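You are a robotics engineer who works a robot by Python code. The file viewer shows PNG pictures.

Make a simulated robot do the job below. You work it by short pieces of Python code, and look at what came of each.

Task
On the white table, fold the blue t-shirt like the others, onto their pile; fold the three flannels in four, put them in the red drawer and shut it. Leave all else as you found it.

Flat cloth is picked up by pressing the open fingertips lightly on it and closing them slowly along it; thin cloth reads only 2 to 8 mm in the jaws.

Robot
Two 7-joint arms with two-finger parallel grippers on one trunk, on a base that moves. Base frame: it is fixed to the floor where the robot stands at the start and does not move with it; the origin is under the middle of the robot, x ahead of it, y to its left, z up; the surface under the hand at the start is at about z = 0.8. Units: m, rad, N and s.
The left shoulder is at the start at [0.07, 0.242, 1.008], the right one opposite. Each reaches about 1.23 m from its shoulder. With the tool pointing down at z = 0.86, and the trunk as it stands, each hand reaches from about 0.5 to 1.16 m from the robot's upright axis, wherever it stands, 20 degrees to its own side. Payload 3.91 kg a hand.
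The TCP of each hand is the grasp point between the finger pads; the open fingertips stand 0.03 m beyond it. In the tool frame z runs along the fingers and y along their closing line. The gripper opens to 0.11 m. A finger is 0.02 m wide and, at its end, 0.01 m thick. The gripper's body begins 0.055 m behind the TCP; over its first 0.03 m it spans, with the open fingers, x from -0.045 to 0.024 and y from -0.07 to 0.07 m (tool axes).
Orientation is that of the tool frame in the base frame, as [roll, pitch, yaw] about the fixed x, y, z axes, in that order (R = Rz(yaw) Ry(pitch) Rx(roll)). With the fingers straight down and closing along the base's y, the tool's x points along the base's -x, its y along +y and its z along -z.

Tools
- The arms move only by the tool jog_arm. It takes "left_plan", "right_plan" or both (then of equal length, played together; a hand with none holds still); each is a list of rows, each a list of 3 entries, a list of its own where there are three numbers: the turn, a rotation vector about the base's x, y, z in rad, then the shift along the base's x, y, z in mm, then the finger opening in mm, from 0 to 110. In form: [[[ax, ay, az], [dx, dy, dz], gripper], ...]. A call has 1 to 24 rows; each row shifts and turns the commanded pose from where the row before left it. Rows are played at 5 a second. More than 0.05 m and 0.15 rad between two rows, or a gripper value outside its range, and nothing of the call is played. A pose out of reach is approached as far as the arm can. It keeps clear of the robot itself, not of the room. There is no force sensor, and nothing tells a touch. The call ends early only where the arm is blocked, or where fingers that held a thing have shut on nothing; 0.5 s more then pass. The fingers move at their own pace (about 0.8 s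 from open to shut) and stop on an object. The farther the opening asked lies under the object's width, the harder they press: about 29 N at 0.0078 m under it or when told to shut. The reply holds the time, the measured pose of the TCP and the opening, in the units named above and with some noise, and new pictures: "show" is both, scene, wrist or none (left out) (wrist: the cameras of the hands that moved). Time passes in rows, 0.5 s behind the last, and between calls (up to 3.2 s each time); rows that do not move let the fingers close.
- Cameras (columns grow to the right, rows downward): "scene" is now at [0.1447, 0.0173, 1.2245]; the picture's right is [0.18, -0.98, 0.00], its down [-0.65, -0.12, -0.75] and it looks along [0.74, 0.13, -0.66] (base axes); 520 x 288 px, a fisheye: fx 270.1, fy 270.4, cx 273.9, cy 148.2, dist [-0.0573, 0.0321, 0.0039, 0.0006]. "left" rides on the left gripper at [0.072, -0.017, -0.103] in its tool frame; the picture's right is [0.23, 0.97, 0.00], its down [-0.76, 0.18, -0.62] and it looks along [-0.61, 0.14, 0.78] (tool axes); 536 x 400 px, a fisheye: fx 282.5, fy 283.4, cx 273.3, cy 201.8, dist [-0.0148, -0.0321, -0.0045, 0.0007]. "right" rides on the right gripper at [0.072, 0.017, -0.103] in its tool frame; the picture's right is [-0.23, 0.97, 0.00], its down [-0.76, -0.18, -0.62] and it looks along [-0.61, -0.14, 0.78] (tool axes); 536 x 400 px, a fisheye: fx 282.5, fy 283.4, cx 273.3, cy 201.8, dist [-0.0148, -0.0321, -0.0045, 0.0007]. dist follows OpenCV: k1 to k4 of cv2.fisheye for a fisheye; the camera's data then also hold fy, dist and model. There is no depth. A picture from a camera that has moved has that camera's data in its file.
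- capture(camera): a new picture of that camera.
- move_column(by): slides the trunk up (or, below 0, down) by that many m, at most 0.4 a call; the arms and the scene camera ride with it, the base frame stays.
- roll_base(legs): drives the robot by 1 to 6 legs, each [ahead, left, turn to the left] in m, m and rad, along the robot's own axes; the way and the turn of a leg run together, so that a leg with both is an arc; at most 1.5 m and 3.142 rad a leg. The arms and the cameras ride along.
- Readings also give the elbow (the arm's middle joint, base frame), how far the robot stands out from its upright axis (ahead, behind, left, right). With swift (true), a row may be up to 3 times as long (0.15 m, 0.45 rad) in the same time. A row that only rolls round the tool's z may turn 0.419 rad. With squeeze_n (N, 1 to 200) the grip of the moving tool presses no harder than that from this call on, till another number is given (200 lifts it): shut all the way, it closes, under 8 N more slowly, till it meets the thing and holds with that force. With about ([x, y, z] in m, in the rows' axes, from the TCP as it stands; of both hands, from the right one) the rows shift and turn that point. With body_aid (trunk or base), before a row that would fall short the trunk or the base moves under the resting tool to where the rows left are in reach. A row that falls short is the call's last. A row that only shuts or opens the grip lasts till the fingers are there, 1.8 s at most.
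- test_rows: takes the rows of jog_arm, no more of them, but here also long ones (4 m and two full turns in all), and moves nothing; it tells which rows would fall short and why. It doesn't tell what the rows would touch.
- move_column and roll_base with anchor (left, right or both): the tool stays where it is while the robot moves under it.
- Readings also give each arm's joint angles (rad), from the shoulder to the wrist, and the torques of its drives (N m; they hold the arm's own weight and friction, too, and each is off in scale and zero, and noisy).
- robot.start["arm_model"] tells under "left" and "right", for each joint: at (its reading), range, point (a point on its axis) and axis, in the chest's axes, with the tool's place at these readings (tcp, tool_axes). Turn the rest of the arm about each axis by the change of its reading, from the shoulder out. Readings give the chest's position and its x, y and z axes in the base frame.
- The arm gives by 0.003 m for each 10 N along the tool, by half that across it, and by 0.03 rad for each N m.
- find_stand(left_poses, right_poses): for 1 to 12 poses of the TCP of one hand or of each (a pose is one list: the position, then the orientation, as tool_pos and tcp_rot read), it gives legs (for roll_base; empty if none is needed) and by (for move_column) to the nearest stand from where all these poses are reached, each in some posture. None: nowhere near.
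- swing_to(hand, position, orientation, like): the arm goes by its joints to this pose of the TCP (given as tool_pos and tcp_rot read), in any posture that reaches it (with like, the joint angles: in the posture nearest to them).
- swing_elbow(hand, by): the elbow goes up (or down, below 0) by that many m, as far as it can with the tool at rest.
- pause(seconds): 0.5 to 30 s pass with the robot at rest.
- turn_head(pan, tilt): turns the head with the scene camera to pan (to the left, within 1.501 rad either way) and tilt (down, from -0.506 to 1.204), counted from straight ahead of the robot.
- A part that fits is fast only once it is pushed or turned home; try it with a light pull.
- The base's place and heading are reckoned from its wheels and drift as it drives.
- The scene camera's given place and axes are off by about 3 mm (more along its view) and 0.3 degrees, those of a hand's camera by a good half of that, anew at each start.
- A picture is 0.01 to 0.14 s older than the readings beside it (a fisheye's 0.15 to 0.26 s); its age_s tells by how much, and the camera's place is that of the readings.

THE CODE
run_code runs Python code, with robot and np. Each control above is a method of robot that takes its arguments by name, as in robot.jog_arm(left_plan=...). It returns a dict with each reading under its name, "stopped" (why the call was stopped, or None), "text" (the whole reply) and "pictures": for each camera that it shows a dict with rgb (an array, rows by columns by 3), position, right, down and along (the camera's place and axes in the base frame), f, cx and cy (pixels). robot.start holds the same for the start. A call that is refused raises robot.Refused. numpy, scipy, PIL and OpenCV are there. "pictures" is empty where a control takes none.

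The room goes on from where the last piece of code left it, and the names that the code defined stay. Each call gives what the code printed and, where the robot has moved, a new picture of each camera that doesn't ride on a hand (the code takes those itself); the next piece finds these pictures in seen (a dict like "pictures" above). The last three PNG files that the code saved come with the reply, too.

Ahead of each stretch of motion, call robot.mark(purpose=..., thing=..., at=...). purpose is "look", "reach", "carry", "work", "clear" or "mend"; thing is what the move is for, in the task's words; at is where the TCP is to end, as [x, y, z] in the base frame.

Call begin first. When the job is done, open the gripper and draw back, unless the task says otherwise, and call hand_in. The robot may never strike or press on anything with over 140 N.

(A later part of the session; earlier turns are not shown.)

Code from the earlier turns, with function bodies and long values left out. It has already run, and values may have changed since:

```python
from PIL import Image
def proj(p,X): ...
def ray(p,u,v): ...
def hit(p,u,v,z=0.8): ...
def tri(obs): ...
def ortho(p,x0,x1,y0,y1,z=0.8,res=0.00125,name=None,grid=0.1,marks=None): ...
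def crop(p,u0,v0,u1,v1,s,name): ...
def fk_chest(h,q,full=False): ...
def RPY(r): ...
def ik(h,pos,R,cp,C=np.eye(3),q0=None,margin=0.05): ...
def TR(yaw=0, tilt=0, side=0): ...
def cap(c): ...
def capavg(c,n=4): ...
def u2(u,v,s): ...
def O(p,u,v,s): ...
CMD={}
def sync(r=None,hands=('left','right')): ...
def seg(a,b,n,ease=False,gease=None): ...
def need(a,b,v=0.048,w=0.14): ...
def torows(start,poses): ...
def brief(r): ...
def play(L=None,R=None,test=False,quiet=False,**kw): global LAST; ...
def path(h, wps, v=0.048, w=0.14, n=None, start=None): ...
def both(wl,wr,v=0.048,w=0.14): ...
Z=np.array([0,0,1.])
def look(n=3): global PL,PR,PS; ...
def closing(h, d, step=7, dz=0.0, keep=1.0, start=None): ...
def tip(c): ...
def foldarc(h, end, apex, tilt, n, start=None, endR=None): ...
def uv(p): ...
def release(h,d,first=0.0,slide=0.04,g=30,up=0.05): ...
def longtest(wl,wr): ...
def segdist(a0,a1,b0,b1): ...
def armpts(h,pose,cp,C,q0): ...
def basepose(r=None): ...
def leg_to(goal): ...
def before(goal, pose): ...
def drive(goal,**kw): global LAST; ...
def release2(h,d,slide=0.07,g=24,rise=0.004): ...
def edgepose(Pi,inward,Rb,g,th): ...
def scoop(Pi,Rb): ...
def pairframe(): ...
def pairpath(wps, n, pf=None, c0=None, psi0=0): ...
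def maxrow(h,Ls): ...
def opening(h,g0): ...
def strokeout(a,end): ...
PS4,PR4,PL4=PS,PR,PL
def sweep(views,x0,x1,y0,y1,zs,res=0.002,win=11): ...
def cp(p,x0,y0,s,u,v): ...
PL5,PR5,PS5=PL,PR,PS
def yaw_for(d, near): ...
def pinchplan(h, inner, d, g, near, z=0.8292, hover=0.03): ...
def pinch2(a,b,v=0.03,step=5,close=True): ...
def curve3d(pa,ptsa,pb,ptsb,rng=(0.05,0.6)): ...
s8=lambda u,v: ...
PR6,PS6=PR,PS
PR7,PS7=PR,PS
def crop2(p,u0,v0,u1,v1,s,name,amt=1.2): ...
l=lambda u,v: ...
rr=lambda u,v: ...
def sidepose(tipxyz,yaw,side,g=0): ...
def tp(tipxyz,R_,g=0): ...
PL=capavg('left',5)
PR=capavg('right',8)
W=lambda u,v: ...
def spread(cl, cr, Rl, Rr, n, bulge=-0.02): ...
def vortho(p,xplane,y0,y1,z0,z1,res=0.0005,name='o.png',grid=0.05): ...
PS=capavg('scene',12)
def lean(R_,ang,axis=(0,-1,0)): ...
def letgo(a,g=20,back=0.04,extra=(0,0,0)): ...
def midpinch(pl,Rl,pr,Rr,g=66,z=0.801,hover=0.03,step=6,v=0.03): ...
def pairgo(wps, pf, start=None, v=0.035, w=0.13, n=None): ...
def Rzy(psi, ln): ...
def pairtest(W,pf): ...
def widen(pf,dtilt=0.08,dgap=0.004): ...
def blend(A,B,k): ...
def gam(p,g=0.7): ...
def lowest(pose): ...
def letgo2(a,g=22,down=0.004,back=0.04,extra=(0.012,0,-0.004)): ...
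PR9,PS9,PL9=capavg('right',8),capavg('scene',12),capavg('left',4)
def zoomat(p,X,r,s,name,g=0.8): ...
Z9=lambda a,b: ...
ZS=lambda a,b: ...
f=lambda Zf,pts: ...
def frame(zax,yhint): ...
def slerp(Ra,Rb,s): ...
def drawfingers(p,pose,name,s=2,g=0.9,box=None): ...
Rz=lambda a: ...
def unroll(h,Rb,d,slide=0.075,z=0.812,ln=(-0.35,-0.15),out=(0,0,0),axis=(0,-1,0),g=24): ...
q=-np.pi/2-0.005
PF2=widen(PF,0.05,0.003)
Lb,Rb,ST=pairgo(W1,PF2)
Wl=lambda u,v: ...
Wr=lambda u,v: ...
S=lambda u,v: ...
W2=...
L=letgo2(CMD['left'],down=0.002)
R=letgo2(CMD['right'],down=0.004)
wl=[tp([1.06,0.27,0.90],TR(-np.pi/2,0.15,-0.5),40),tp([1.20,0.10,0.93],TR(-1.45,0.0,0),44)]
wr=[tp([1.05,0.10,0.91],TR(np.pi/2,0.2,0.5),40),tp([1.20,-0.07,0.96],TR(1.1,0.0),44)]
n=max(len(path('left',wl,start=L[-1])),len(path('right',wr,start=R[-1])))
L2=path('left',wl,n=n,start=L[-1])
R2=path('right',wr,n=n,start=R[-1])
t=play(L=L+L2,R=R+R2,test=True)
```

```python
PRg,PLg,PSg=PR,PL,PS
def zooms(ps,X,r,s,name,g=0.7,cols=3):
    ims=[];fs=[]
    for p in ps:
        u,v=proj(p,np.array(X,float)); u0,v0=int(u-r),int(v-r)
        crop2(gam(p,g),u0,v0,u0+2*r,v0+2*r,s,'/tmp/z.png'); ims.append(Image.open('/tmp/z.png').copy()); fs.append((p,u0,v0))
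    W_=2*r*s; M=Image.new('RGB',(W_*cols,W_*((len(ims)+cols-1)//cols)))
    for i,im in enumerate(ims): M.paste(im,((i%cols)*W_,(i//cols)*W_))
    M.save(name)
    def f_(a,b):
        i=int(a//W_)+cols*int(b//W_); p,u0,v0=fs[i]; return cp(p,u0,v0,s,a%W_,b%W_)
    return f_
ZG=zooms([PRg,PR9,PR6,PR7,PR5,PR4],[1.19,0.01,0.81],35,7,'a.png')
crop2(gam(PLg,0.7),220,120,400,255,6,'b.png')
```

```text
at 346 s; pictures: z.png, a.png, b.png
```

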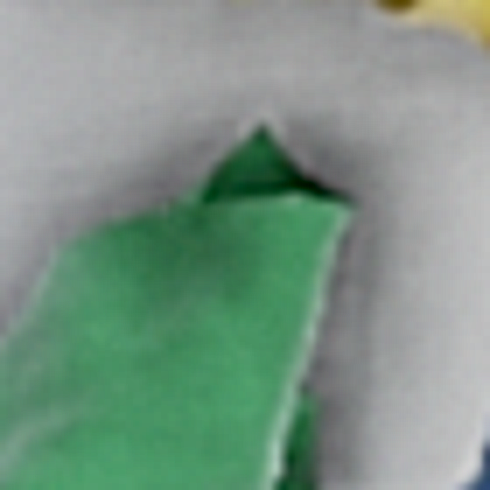

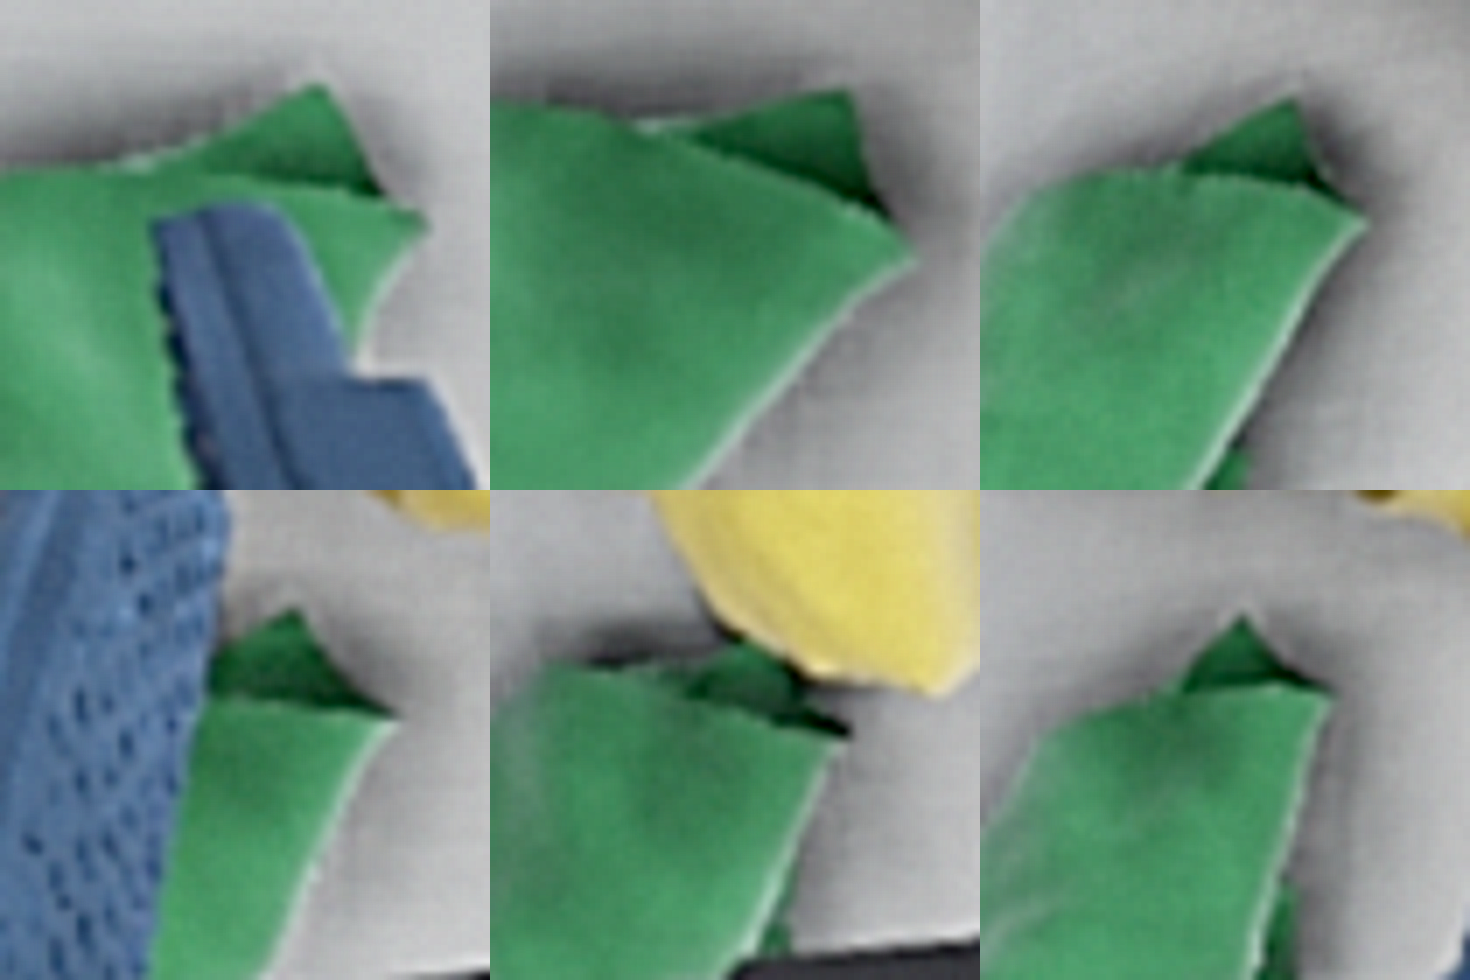

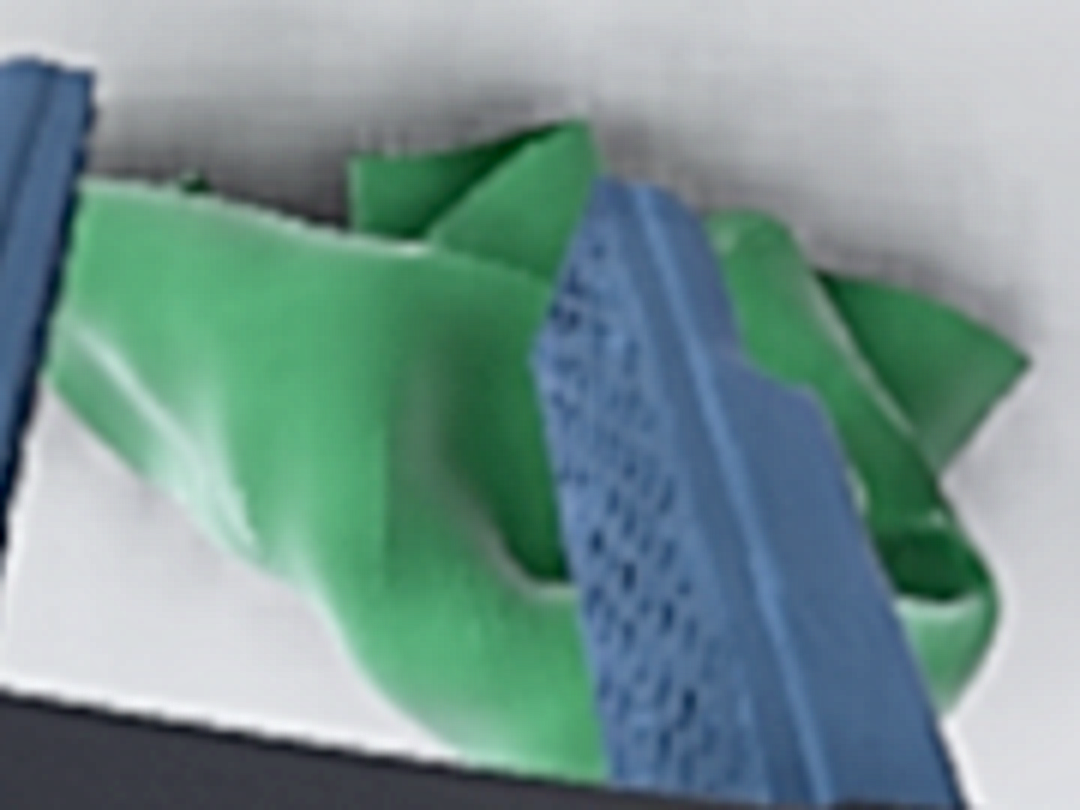

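```python
for nm,pts in [('low tip',[(320,85),(846,90),(1296,97),(295,607),(1243,615)]),('fold tip',[(428,228),(917,262),(1368,222),(400,720),(850,738),(1335,698)])]:
    X,e=tri([ZG(*q_) for q_ in pts]); print(nm,X.round(3),e)
B_=lambda a,b:cp(PLg,220,120,6,a,b)
for nm,q_ in [('far corner',(1030,360)),('far e1',(930,290)),('far e1b',(820,272)),('far e2',(940,470)),('mid corner',(352,158)),('mid tip',(585,120)),('mid e',(352,230))]: print(nm,hit(*B_(*q_),z=0.803).round(3))
print('low edge'); curve3d(PRg,[ZG(*q_)[1:] for q_ in [(320,85),(270,110),(210,143),(150,160)]],PR6,[ZG(*q_)[1:] for q_ in [(1296,97),(1240,130),(1180,168),(1130,175)]],rng=(0.15,0.45))
print('top edge'); curve3d(PR9,[ZG(*q_)[1:] for q_ in [(917,262),(860,205),(770,170),(690,142),(600,120)]],PR6,[ZG(*q_)[1:] for q_ in [(1368,222),(1310,188),(1240,175),(1170,172),(1080,175),(1030,200)]],rng=(0.15,0.45))
print('fold line'); curve3d(PR9,[ZG(*q_)[1:] for q_ in [(917,262),(860,305),(780,390),(700,480)]],PR6,[ZG(*q_)[1:] for q_ in [(1368,222),(1325,270),(1270,370),(1200,488)]],rng=(0.15,0.45))
ortho(gam(PLg,0.7),1.12,1.45,-0.08,0.12,z=0.803,res=0.0004,name='o.png',grid=0.02)
```

```text
low tip [ 1.165 -0.004  0.802] [array([-0.5, -1.3]), array([0.9, 1.2]), array([-0.5,  0.4]), array([ 0. , -0.3]), array([-0.2,  0.2])]
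fold tip [1.165 0.025 0.807] [array([-0.6, -0.4]), array([0.9, 1.1]), array([-0.5,  0.4]), array([-0. , -0.7]), array([0.2, 0.3]), array([-0.4, -0.2])]
far corner [1.362 0.054 0.803]
far e1 [1.334 0.059 0.803]
far e1b [1.312 0.055 0.803]
far e2 [1.359 0.024 0.803]
mid corner [1.224 0.045 0.803]
mid tip [1.258 0.066 0.803]
mid e [1.229 0.032 0.803]
low edge
[ 1.165 -0.005  0.806] 0.03
[ 1.173 -0.007  0.808] 0.04
[ 1.184 -0.009  0.811] 0.04
[ 1.192 -0.014  0.815] 0.03
top edge
[1.166 0.025 0.804] 0.02
[1.164 0.008 0.823] 0.01
[ 1.179 -0.001  0.811] 0.01
[ 1.201 -0.005  0.778] 0.01
[ 1.205 -0.019  0.8  ] 0.0
fold line
[1.166 0.025 0.802] 0.18
[1.176 0.027 0.807] 0.08
[1.193 0.033 0.814] 0.07
[1.209 0.039 0.823] 0.18
at 346 s; pictures: o.png
```

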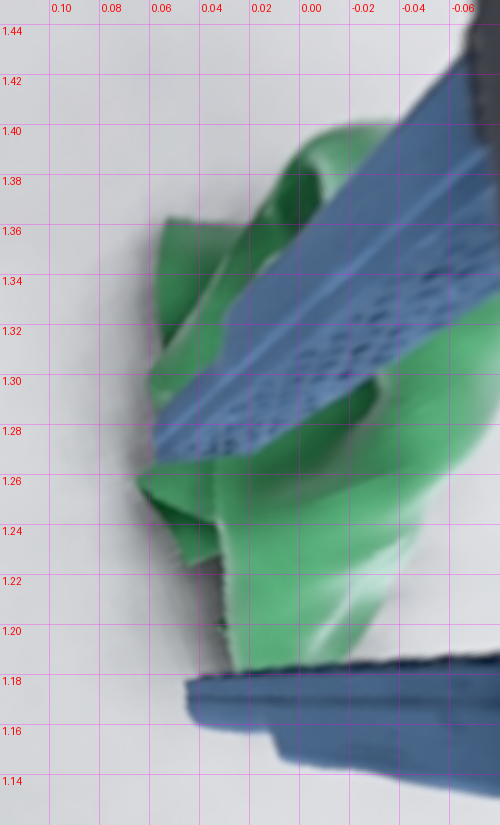

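```python
Rg=TR(0.1)
p=np.array([1.181,0.009,0.7995])
wr=[tp([1.18,0.0,0.87],slerp(CMD['right'][1],Rg,0.9),58),tp(p+Z*0.02,Rg,58),tp(p,Rg,58)]
wl=[tp([1.10,0.27,0.97],TR(-1.4,0.7),48),tp([1.04,0.29,1.0],TR(-1.4,1.15),48)]
L,R=both(wl,wr,v=0.04)
R=R[:-1]+seg(R[-2],R[-1],2)
R+=[R[-1]]+[[a[0]+Z*0.0001*(i%2),a[1],a[2]] for i,a in enumerate(closing('right',[0,0,0],step=8,keep=0,start=R[-1]))]
print(len(L),len(R),maxrow('left',L),maxrow('right',R)); t=play(L=L,R=R,test=True)
if 'every row' in t['text']:
    robot.mark(purpose='reach',thing='green flannel',at=R[-1][0].tolist())
    r=play(L=L,R=R)
look(2)
crop(gam(PR,0.7),0,0,536,400,2,'r.png')
```

```text
10 20 (np.float64(38.5), np.float64(0.128)) (np.float64(29.9), np.float64(0.129))
every row is in reach
left [1.0357, 0.3169, 1.0106] err mm [ 0.4 -0.1 -1.7] rad [-0.005  0.004  0.003] grip 0.0462 q [1.082, 1.056, -1.433, 2.058, 2.068, -0.433, -0.948] tau [31.41, 14.89, 18.01, 6.22, 0.8, 0.41, 0.13] elb [0.719, 0.896, 1.178]
right [1.18, 0.0094, 0.8299] err mm [-1.   0.4  0.3] rad [0.    0.005 0.005] grip 0.0036 q [1.583, 0.548, -2.154, 1.524, 1.609, -0.991, 0.822] tau [57.29, 0.95, 13.9, 0.67, 0.14, -0.38, -0.13] elb [0.8889, -0.304, 1.299]
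t 352.2 stopped None chest [0.3717, 0.214, 1.3131]
at 352 s; pictures: scene, l.png, s.png, r.png
```

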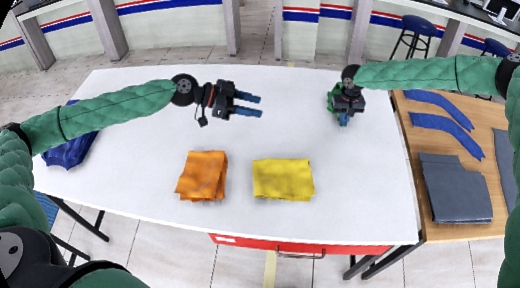

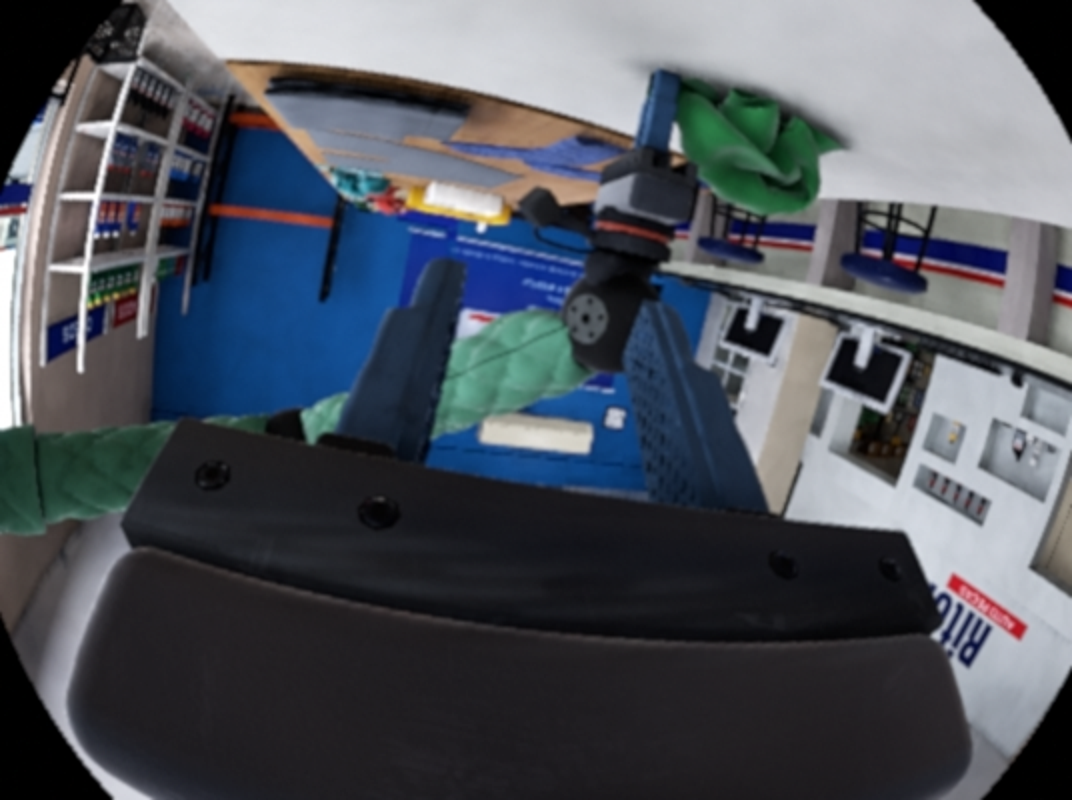

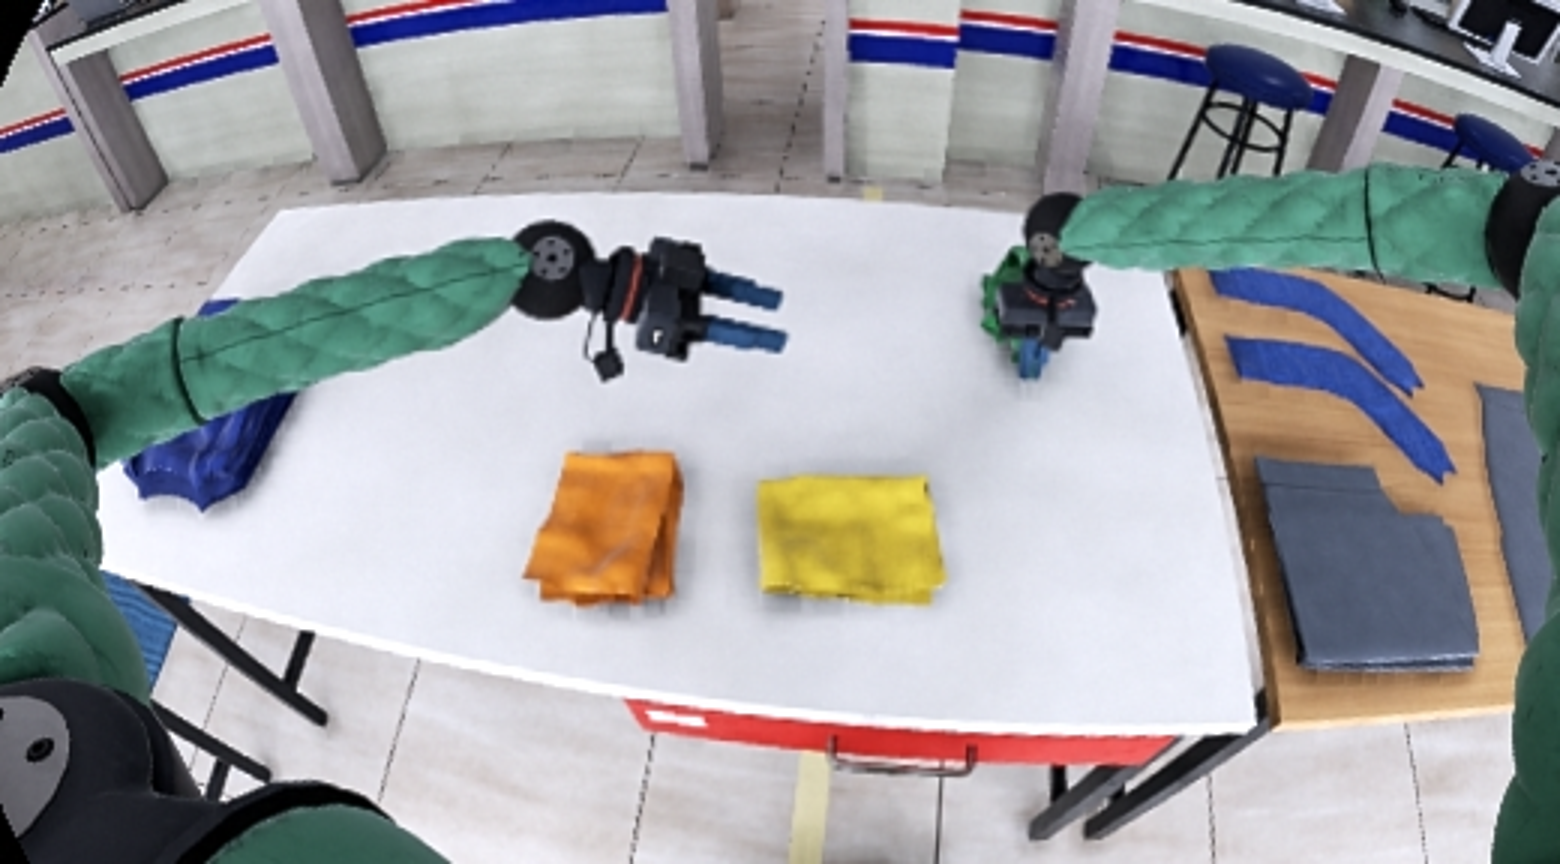

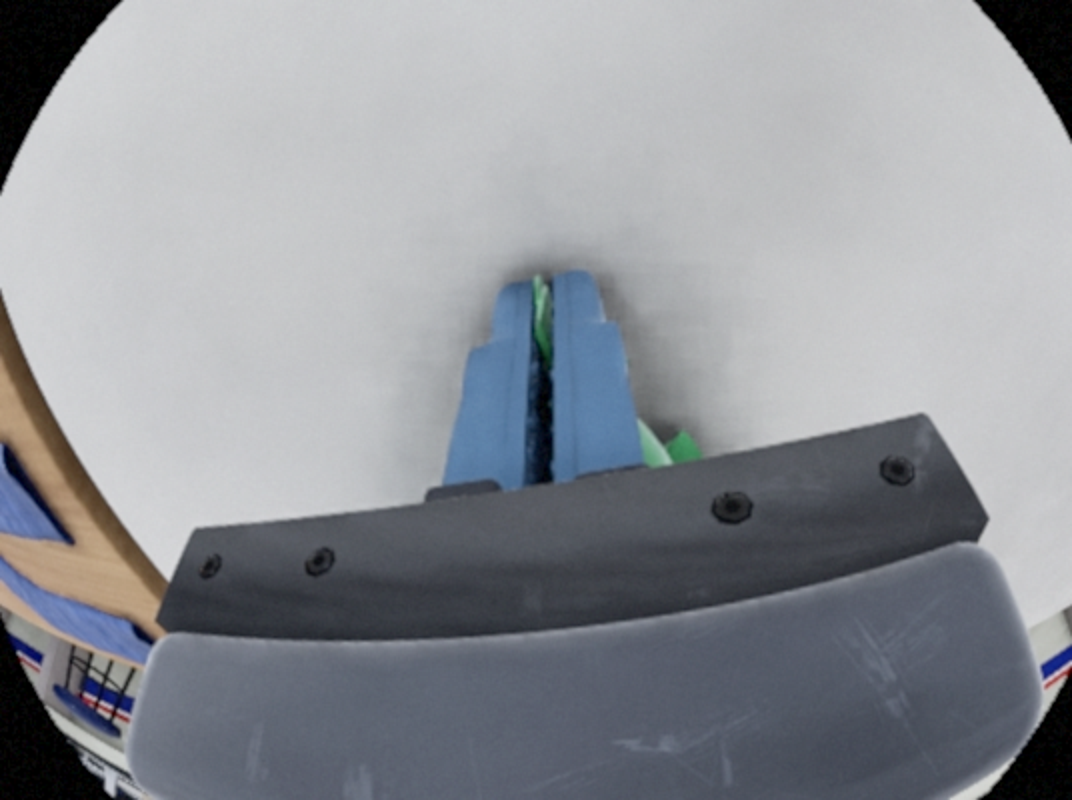

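```python
a=CMD['right']
R=seg(a,[a[0]+Z*0.012,a[1],0],2)
R+=path('right',[tp([1.17,0.015,0.98],TR(0.5,-0.25)),tp([1.10,0.05,1.18],TR(1.2,-0.2)),tp([1.06,0.07,1.28],TR(np.pi/2,-0.1))],v=0.036,start=R[-1])
print(len(R),maxrow('right',R)); t=play(R=R,test=True)
if 'every row' in t['text']:
    robot.mark(purpose='work',thing='green flannel',at=R[-1][0].tolist())
    r=play(R=R)
```

```text
18 (np.float64(34.2), np.float64(0.111))
every row is in reach
left [1.0352, 0.3172, 1.0107] err mm [-0.1  0.2 -1.6] rad [-0.005  0.004  0.001] grip 0.0462 q [1.089, 1.058, -1.433, 2.061, 2.066, -0.436, -0.939] tau [29.73, 14.19, 18.35, 5.77, 1.03, 0.22, 0.02] elb [0.719, 0.896, 1.175]
right [1.0589, 0.0724, 1.311] err mm [-1.1 -0.6  1.1] rad [-0.005  0.006 -0.001] grip 0.0036 q [2.082, 0.66, -1.824, 1.895, 1.923, -1.607, -0.431] tau [48.02, -7.82, 16.76, -3.98, 0.26, -0.43, -0.2] elb [0.807, -0.348, 1.52]
t 357.0 stopped None chest [0.3705, 0.2139, 1.3077]
at 357 s; pictures: scene
```

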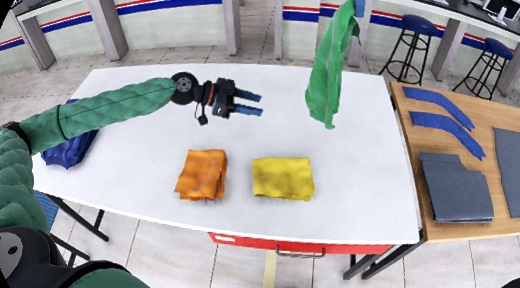

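```python
look(2)
crop2(gam(PS,0.8),270,0,420,170,6,'s.png',amt=1.0)
crop(gam(PL,0.7),0,0,536,400,2,'l.png');crop(gam(PR,0.7),0,0,536,400,2,'r.png')
```

```text
at 359 s; pictures: s.png, l.png, r.png
```

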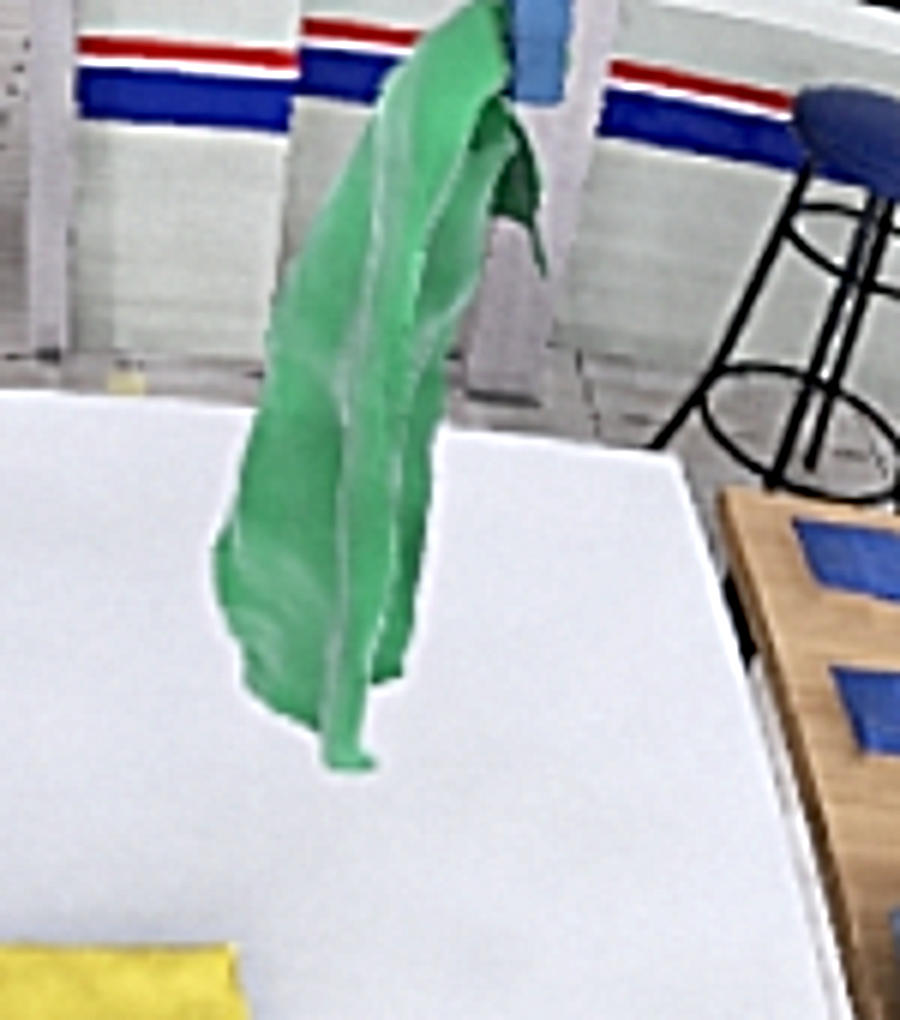

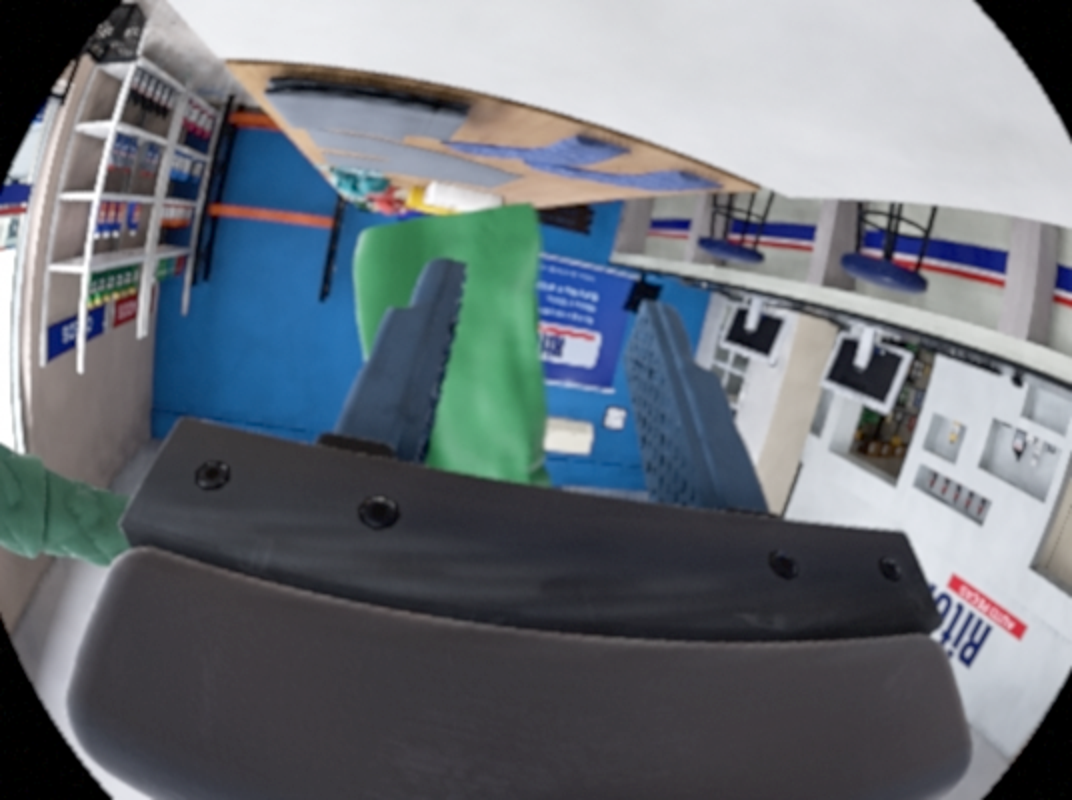

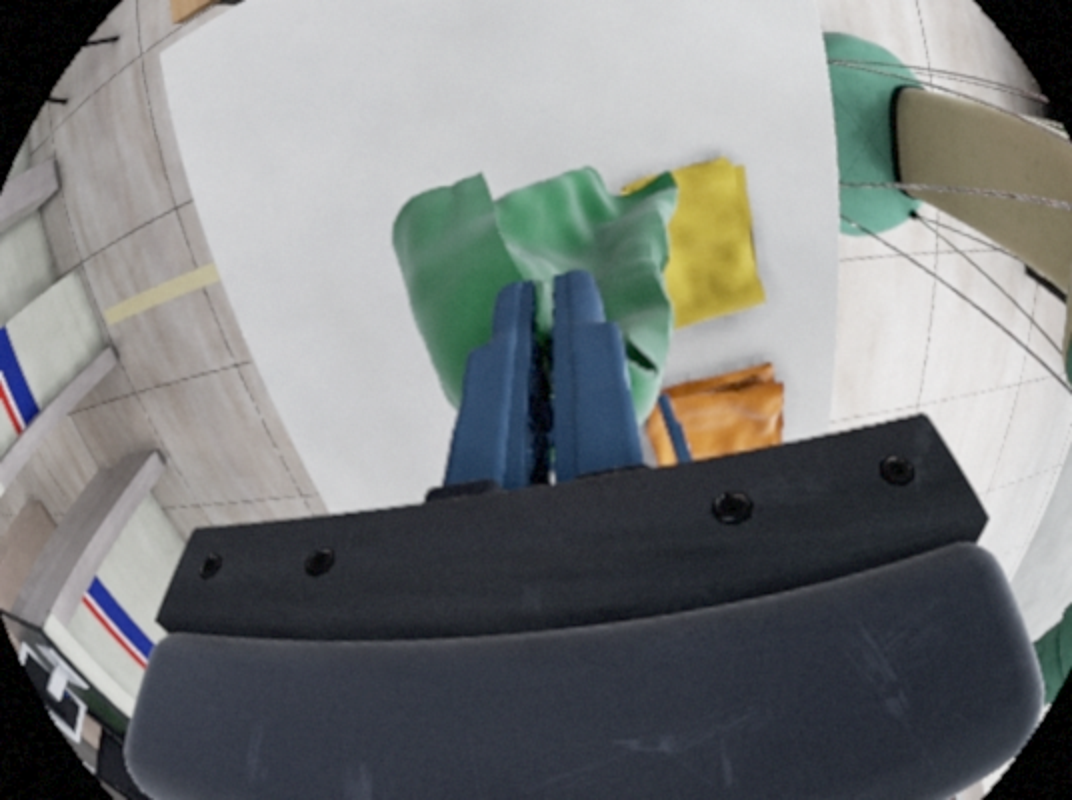

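```python
look(3)
crop2(gam(PS,0.8),290,0,380,140,8,'s.png',amt=1.0)
crop2(gam(PR,0.7),185,65,355,220,6,'r.png'); crop2(gam(PL,0.7),165,85,295,250,6,'l.png')
S=lambda u,v:cp(PS,270,0,6,u,v)
for nm,obs in [('near low',[S(378,765),O(PR,672,175,2)]),('high',[S(545,275),O(PR,482,175,2)]),('mid',[S(403,678),O(PR,590,168,2)])]:
    X,e=tri(obs); print(nm,X.round(3),e,np.linalg.norm(X-tip(CMD['right'])).round(3),(proj(PL,X)*2).round())
```

```text
near low [0.975 0.095 1.   ] [array([0., 0.]), array([0., 0.])] 0.294 [357. 253.]
high [1.081 0.041 1.191] [array([0.1, 0.1]), array([-0. ,  0.3])] 0.096 [464. 520.]
mid [1.034 0.078 0.997] [array([-0.2, -0.1]), array([ 0.1, -0.5])] 0.284 [452. 263.]
at 359 s; pictures: s.png, r.png, l.png
```

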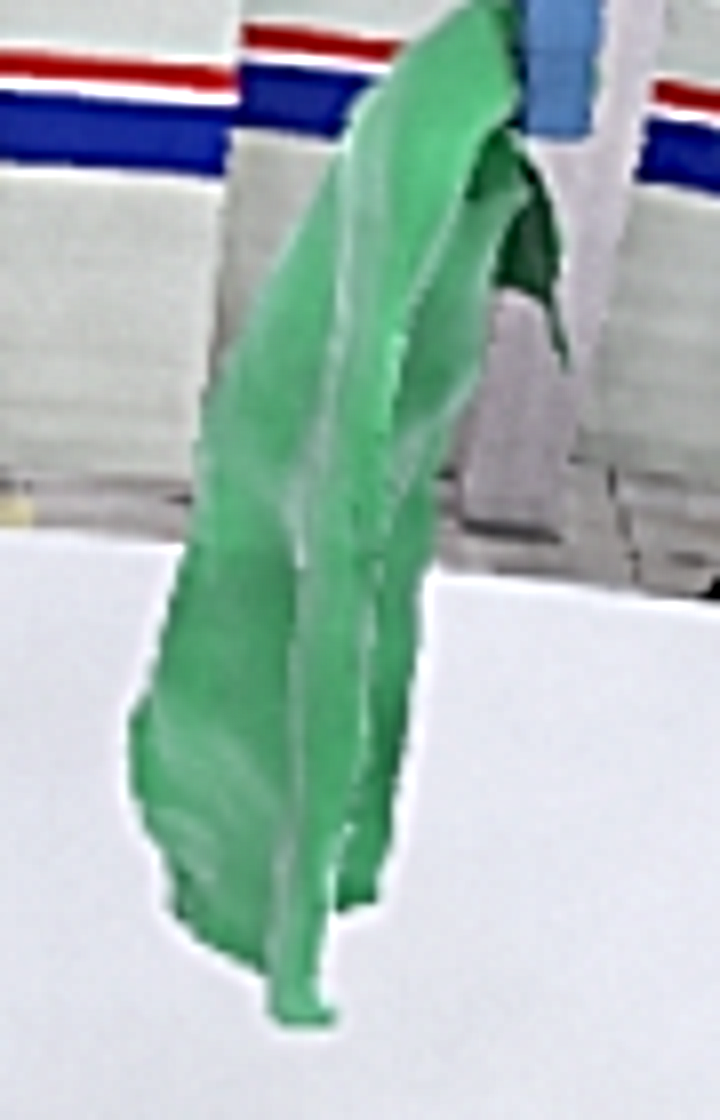

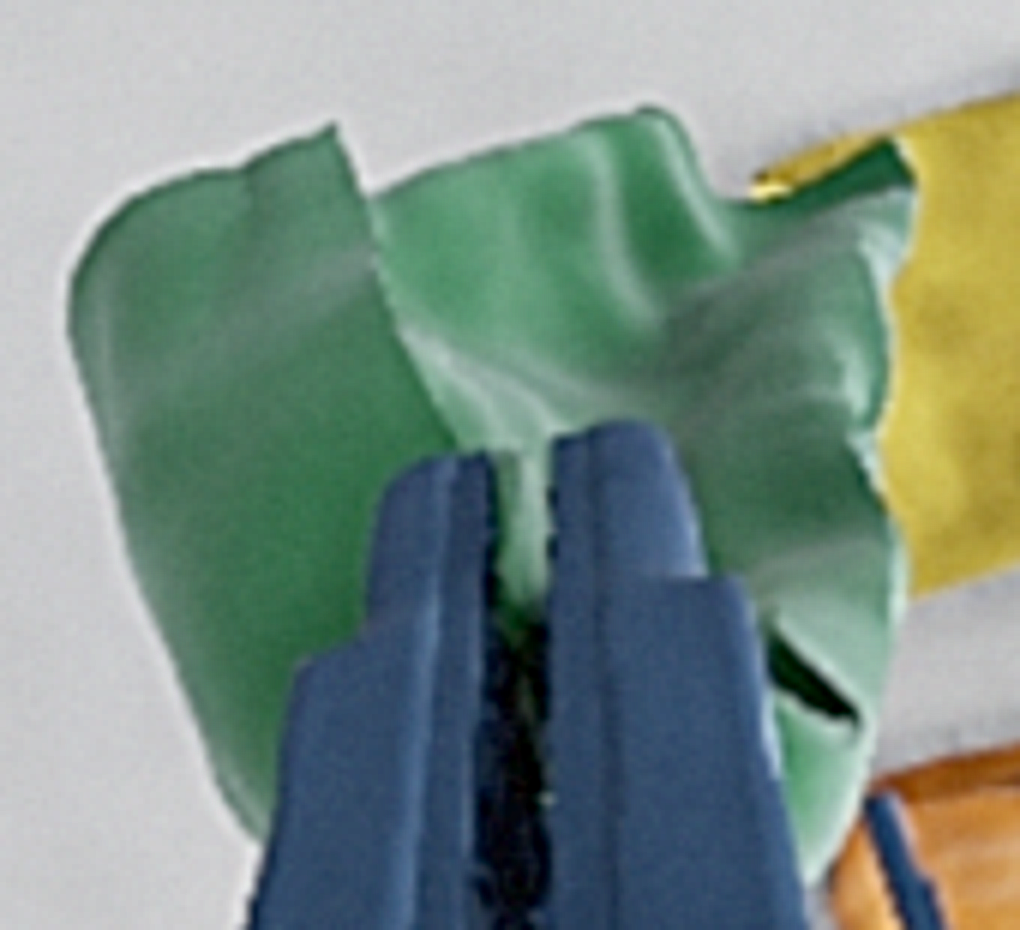

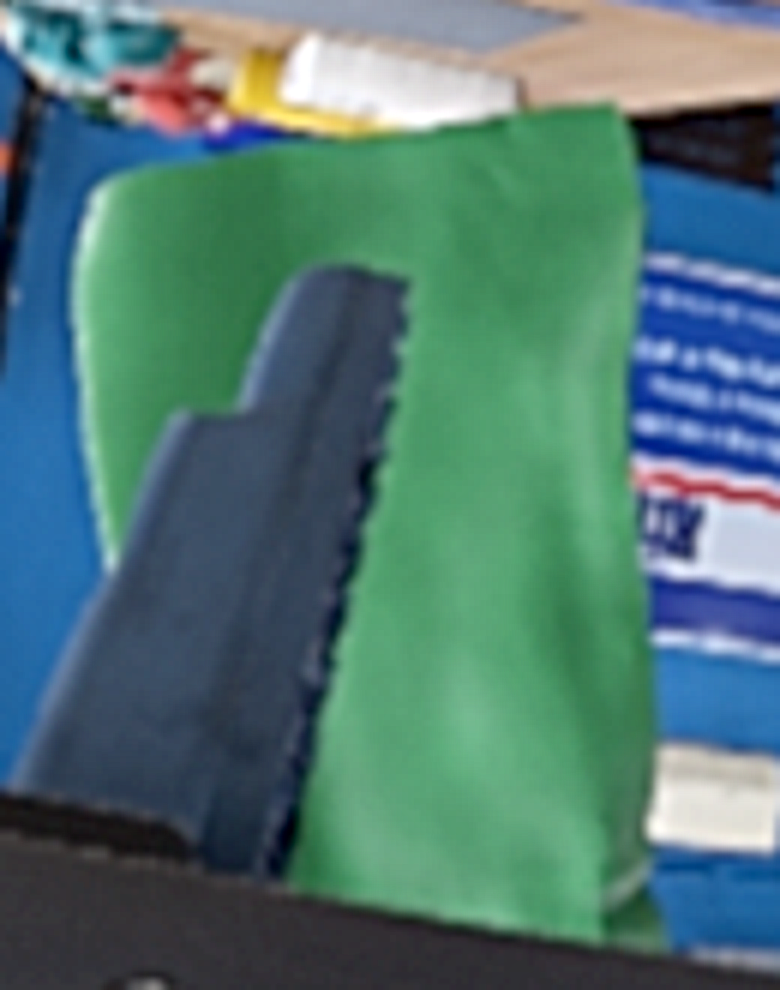

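```python
S=lambda u,v:cp(PS,290,0,8,u,v);Wr=lambda u,v:cp(PR,185,65,6,u,v);Wl=lambda u,v:cp(PL,165,85,6,u,v)
print(tri([S(337,1018),Wr(890,140)]))
print('side edge'); curve3d(PR,f(Wr,[(890,140),(912,185),(908,240),(888,300),(888,390),(860,435),(885,510)]),PS,f(S,[(337,1018),(322,1000),(330,920),(345,830),(365,730),(372,600),(390,420),(400,340)]),rng=(0.15,0.5))
print('bottom edge'); curve3d(PR,f(Wr,[(890,140),(840,175),(790,197),(735,205),(690,150),(650,105)]),PS,f(S,[(337,1018),(300,1022),(272,1015),(272,985),(300,940),(340,912),(378,902)]),rng=(0.15,0.5))
for a_ in [(175,915),(135,770),(130,720)]: print(tri([S(*a_),Wl(610,105)]))
print(tri([S(272,1018),Wl(100,185)]))
crop2(gam(PS,0.8),315,100,345,135,25,'a.png',amt=1.0); crop2(gam(PR,0.7),295,75,350,125,16,'b.png')
```

```text
(array([0.97904153, 0.09614604, 0.99607012]), [array([0.1, 0. ]), array([-0. ,  0.2])])
side edge
[0.979 0.096 0.996] 0.23
[0.979 0.104 1.016] 0.04
[0.989 0.105 1.065] 0.05
[1.002 0.103 1.112] 0.02
[1.01  0.106 1.154] 0.05
[1.018 0.106 1.172] 0.09
[1.019 0.107 1.2  ] 0.08
bottom edge
[0.979 0.096 0.996] 0.23
[0.991 0.106 0.98 ] 0.01
[1.004 0.112 0.968] 0.04
[1.019 0.112 0.968] 0.02
[1.029 0.089 0.997] 0.01
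[1.035 0.085 0.935] 0.04
(array([1.06267679, 0.14395187, 0.95623949]), [array([0. , 0.1]), array([0.2, 0.3])])
(array([1.07696547, 0.1598695 , 0.97784354]), [array([0.2, 9.3]), array([12.8, 23.4])])
(array([1.08185221, 0.16228699, 0.98551236]), [array([ 0.2, 12.4]), array([16.4, 31.9])])
(array([0.97969183, 0.11752685, 0.9884562 ]), [array([-0.1,  1.3]), array([1.8, 2.5])])
at 359 s; pictures: a.png, b.png
```

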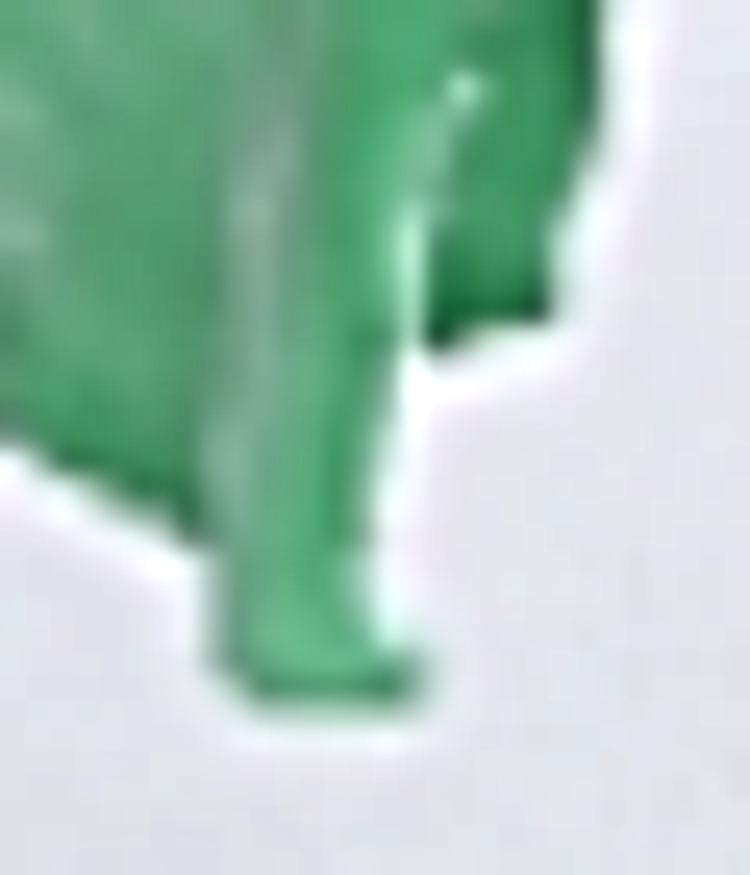

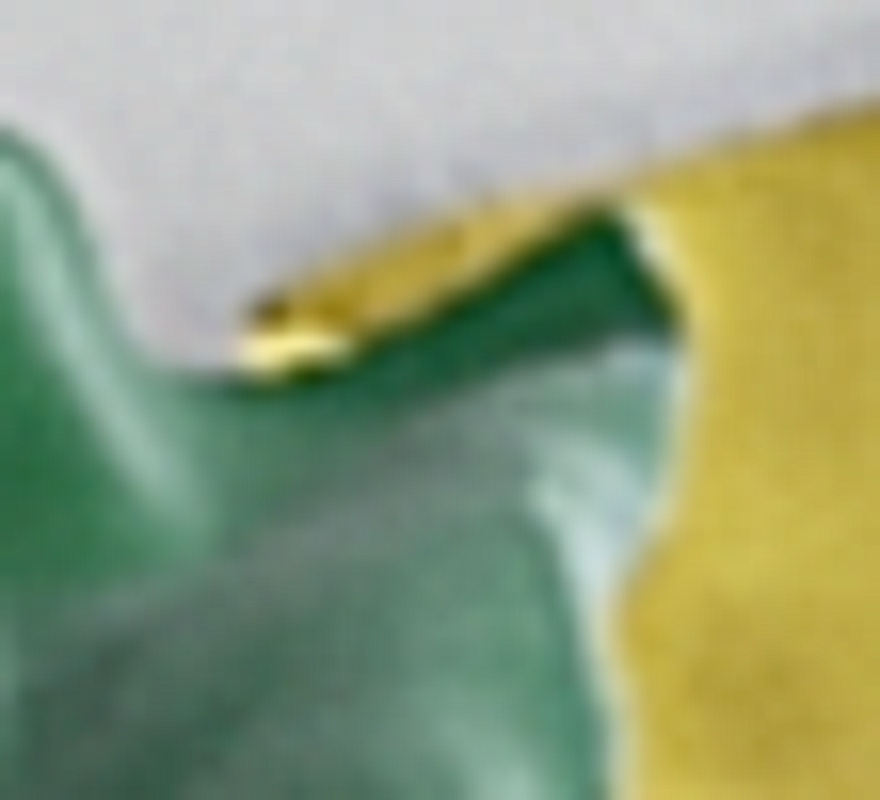

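```python
g0=tip(CMD['right']); off=np.array([0.979,0.096,0.996])-g0; ang=-1.40
K=g0+Rz(ang)@off; dirn=Rz(ang)@np.array([-0.9,-0.43,0.]); dirn/=np.linalg.norm(dirn); print(K,dirn)
yw=np.arctan2(-dirn[1],-dirn[0]); Rg=TR(yw,1.35); print(Rg[:,2])
wr=[tp(g0,Rz(ang)@CMD['right'][1])]
wl=[tp(K+dirn*0.085+Z*0.015,Rg,44)]
n=13
R=path('right',wr,n=n);L=path('left',wl,n=n)
print(maxrow('left',L),maxrow('right',R)); t=play(L=L,R=R,test=True)
if 'every row' in t['text']:
    robot.mark(purpose='reach',thing='green flannel',at=L[-1][0].tolist())
    r=play(L=L,R=R)
```

```text
[1.07185435 0.15424057 0.996     ] [-0.57819008  0.8159021   0.        ]
[ 0.56415357 -0.79609473 -0.21900669]
(np.float64(6.5), np.float64(0.042)) (np.float64(0.3), np.float64(0.119))
every row is in reach
left [1.0059, 0.247, 1.0161] err mm [ 0.1 -0.5 -1.5] rad [ 0.001  0.001 -0.002] grip 0.0432 q [0.518, 0.859, -0.916, 2.248, 0.503, -0.443, 0.431] tau [24.33, 19.22, 15.27, 11.34, 0.4, 0.61, 0.04] elb [0.656, 0.835, 0.992]
right [1.062, 0.0695, 1.3104] err mm [-1.  -1.   0.5] rad [ 0.001  0.005 -0.   ] grip 0.0036 q [2.18, 0.641, -1.972, 1.85, 2.103, -1.499, 0.867] tau [49.31, -7.44, 15.87, -5.15, 0.21, -0.35, -0.11] elb [0.791, -0.341, 1.555]
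t 362.0 stopped None chest [0.3699, 0.2132, 1.3069]
at 362 s; pictures: scene
```

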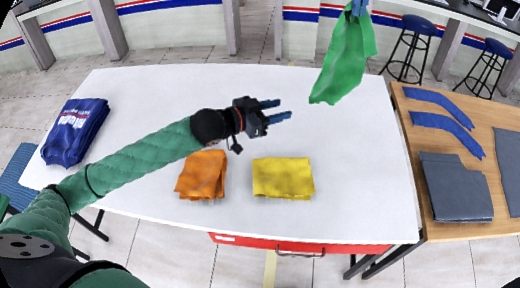

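```python
look(2)
crop2(gam(PS,0.8),270,0,390,140,8,'s.png',amt=1.0)
crop(gam(PL,0.7),0,0,536,400,2,'l.png');crop2(gam(PR,0.7),185,65,355,220,6,'r.png')
print((proj(PL,K)+0.5)*2,(proj(PS,K)-[270,0]+0.5)*8,(proj(PR,K)-[185,65]+0.5)*6)
```

```text
[546.25362206 222.92971925] [315.25570227 816.33188412] [901.97416474 138.40312585]
at 363 s; pictures: s.png, l.png, r.png
```

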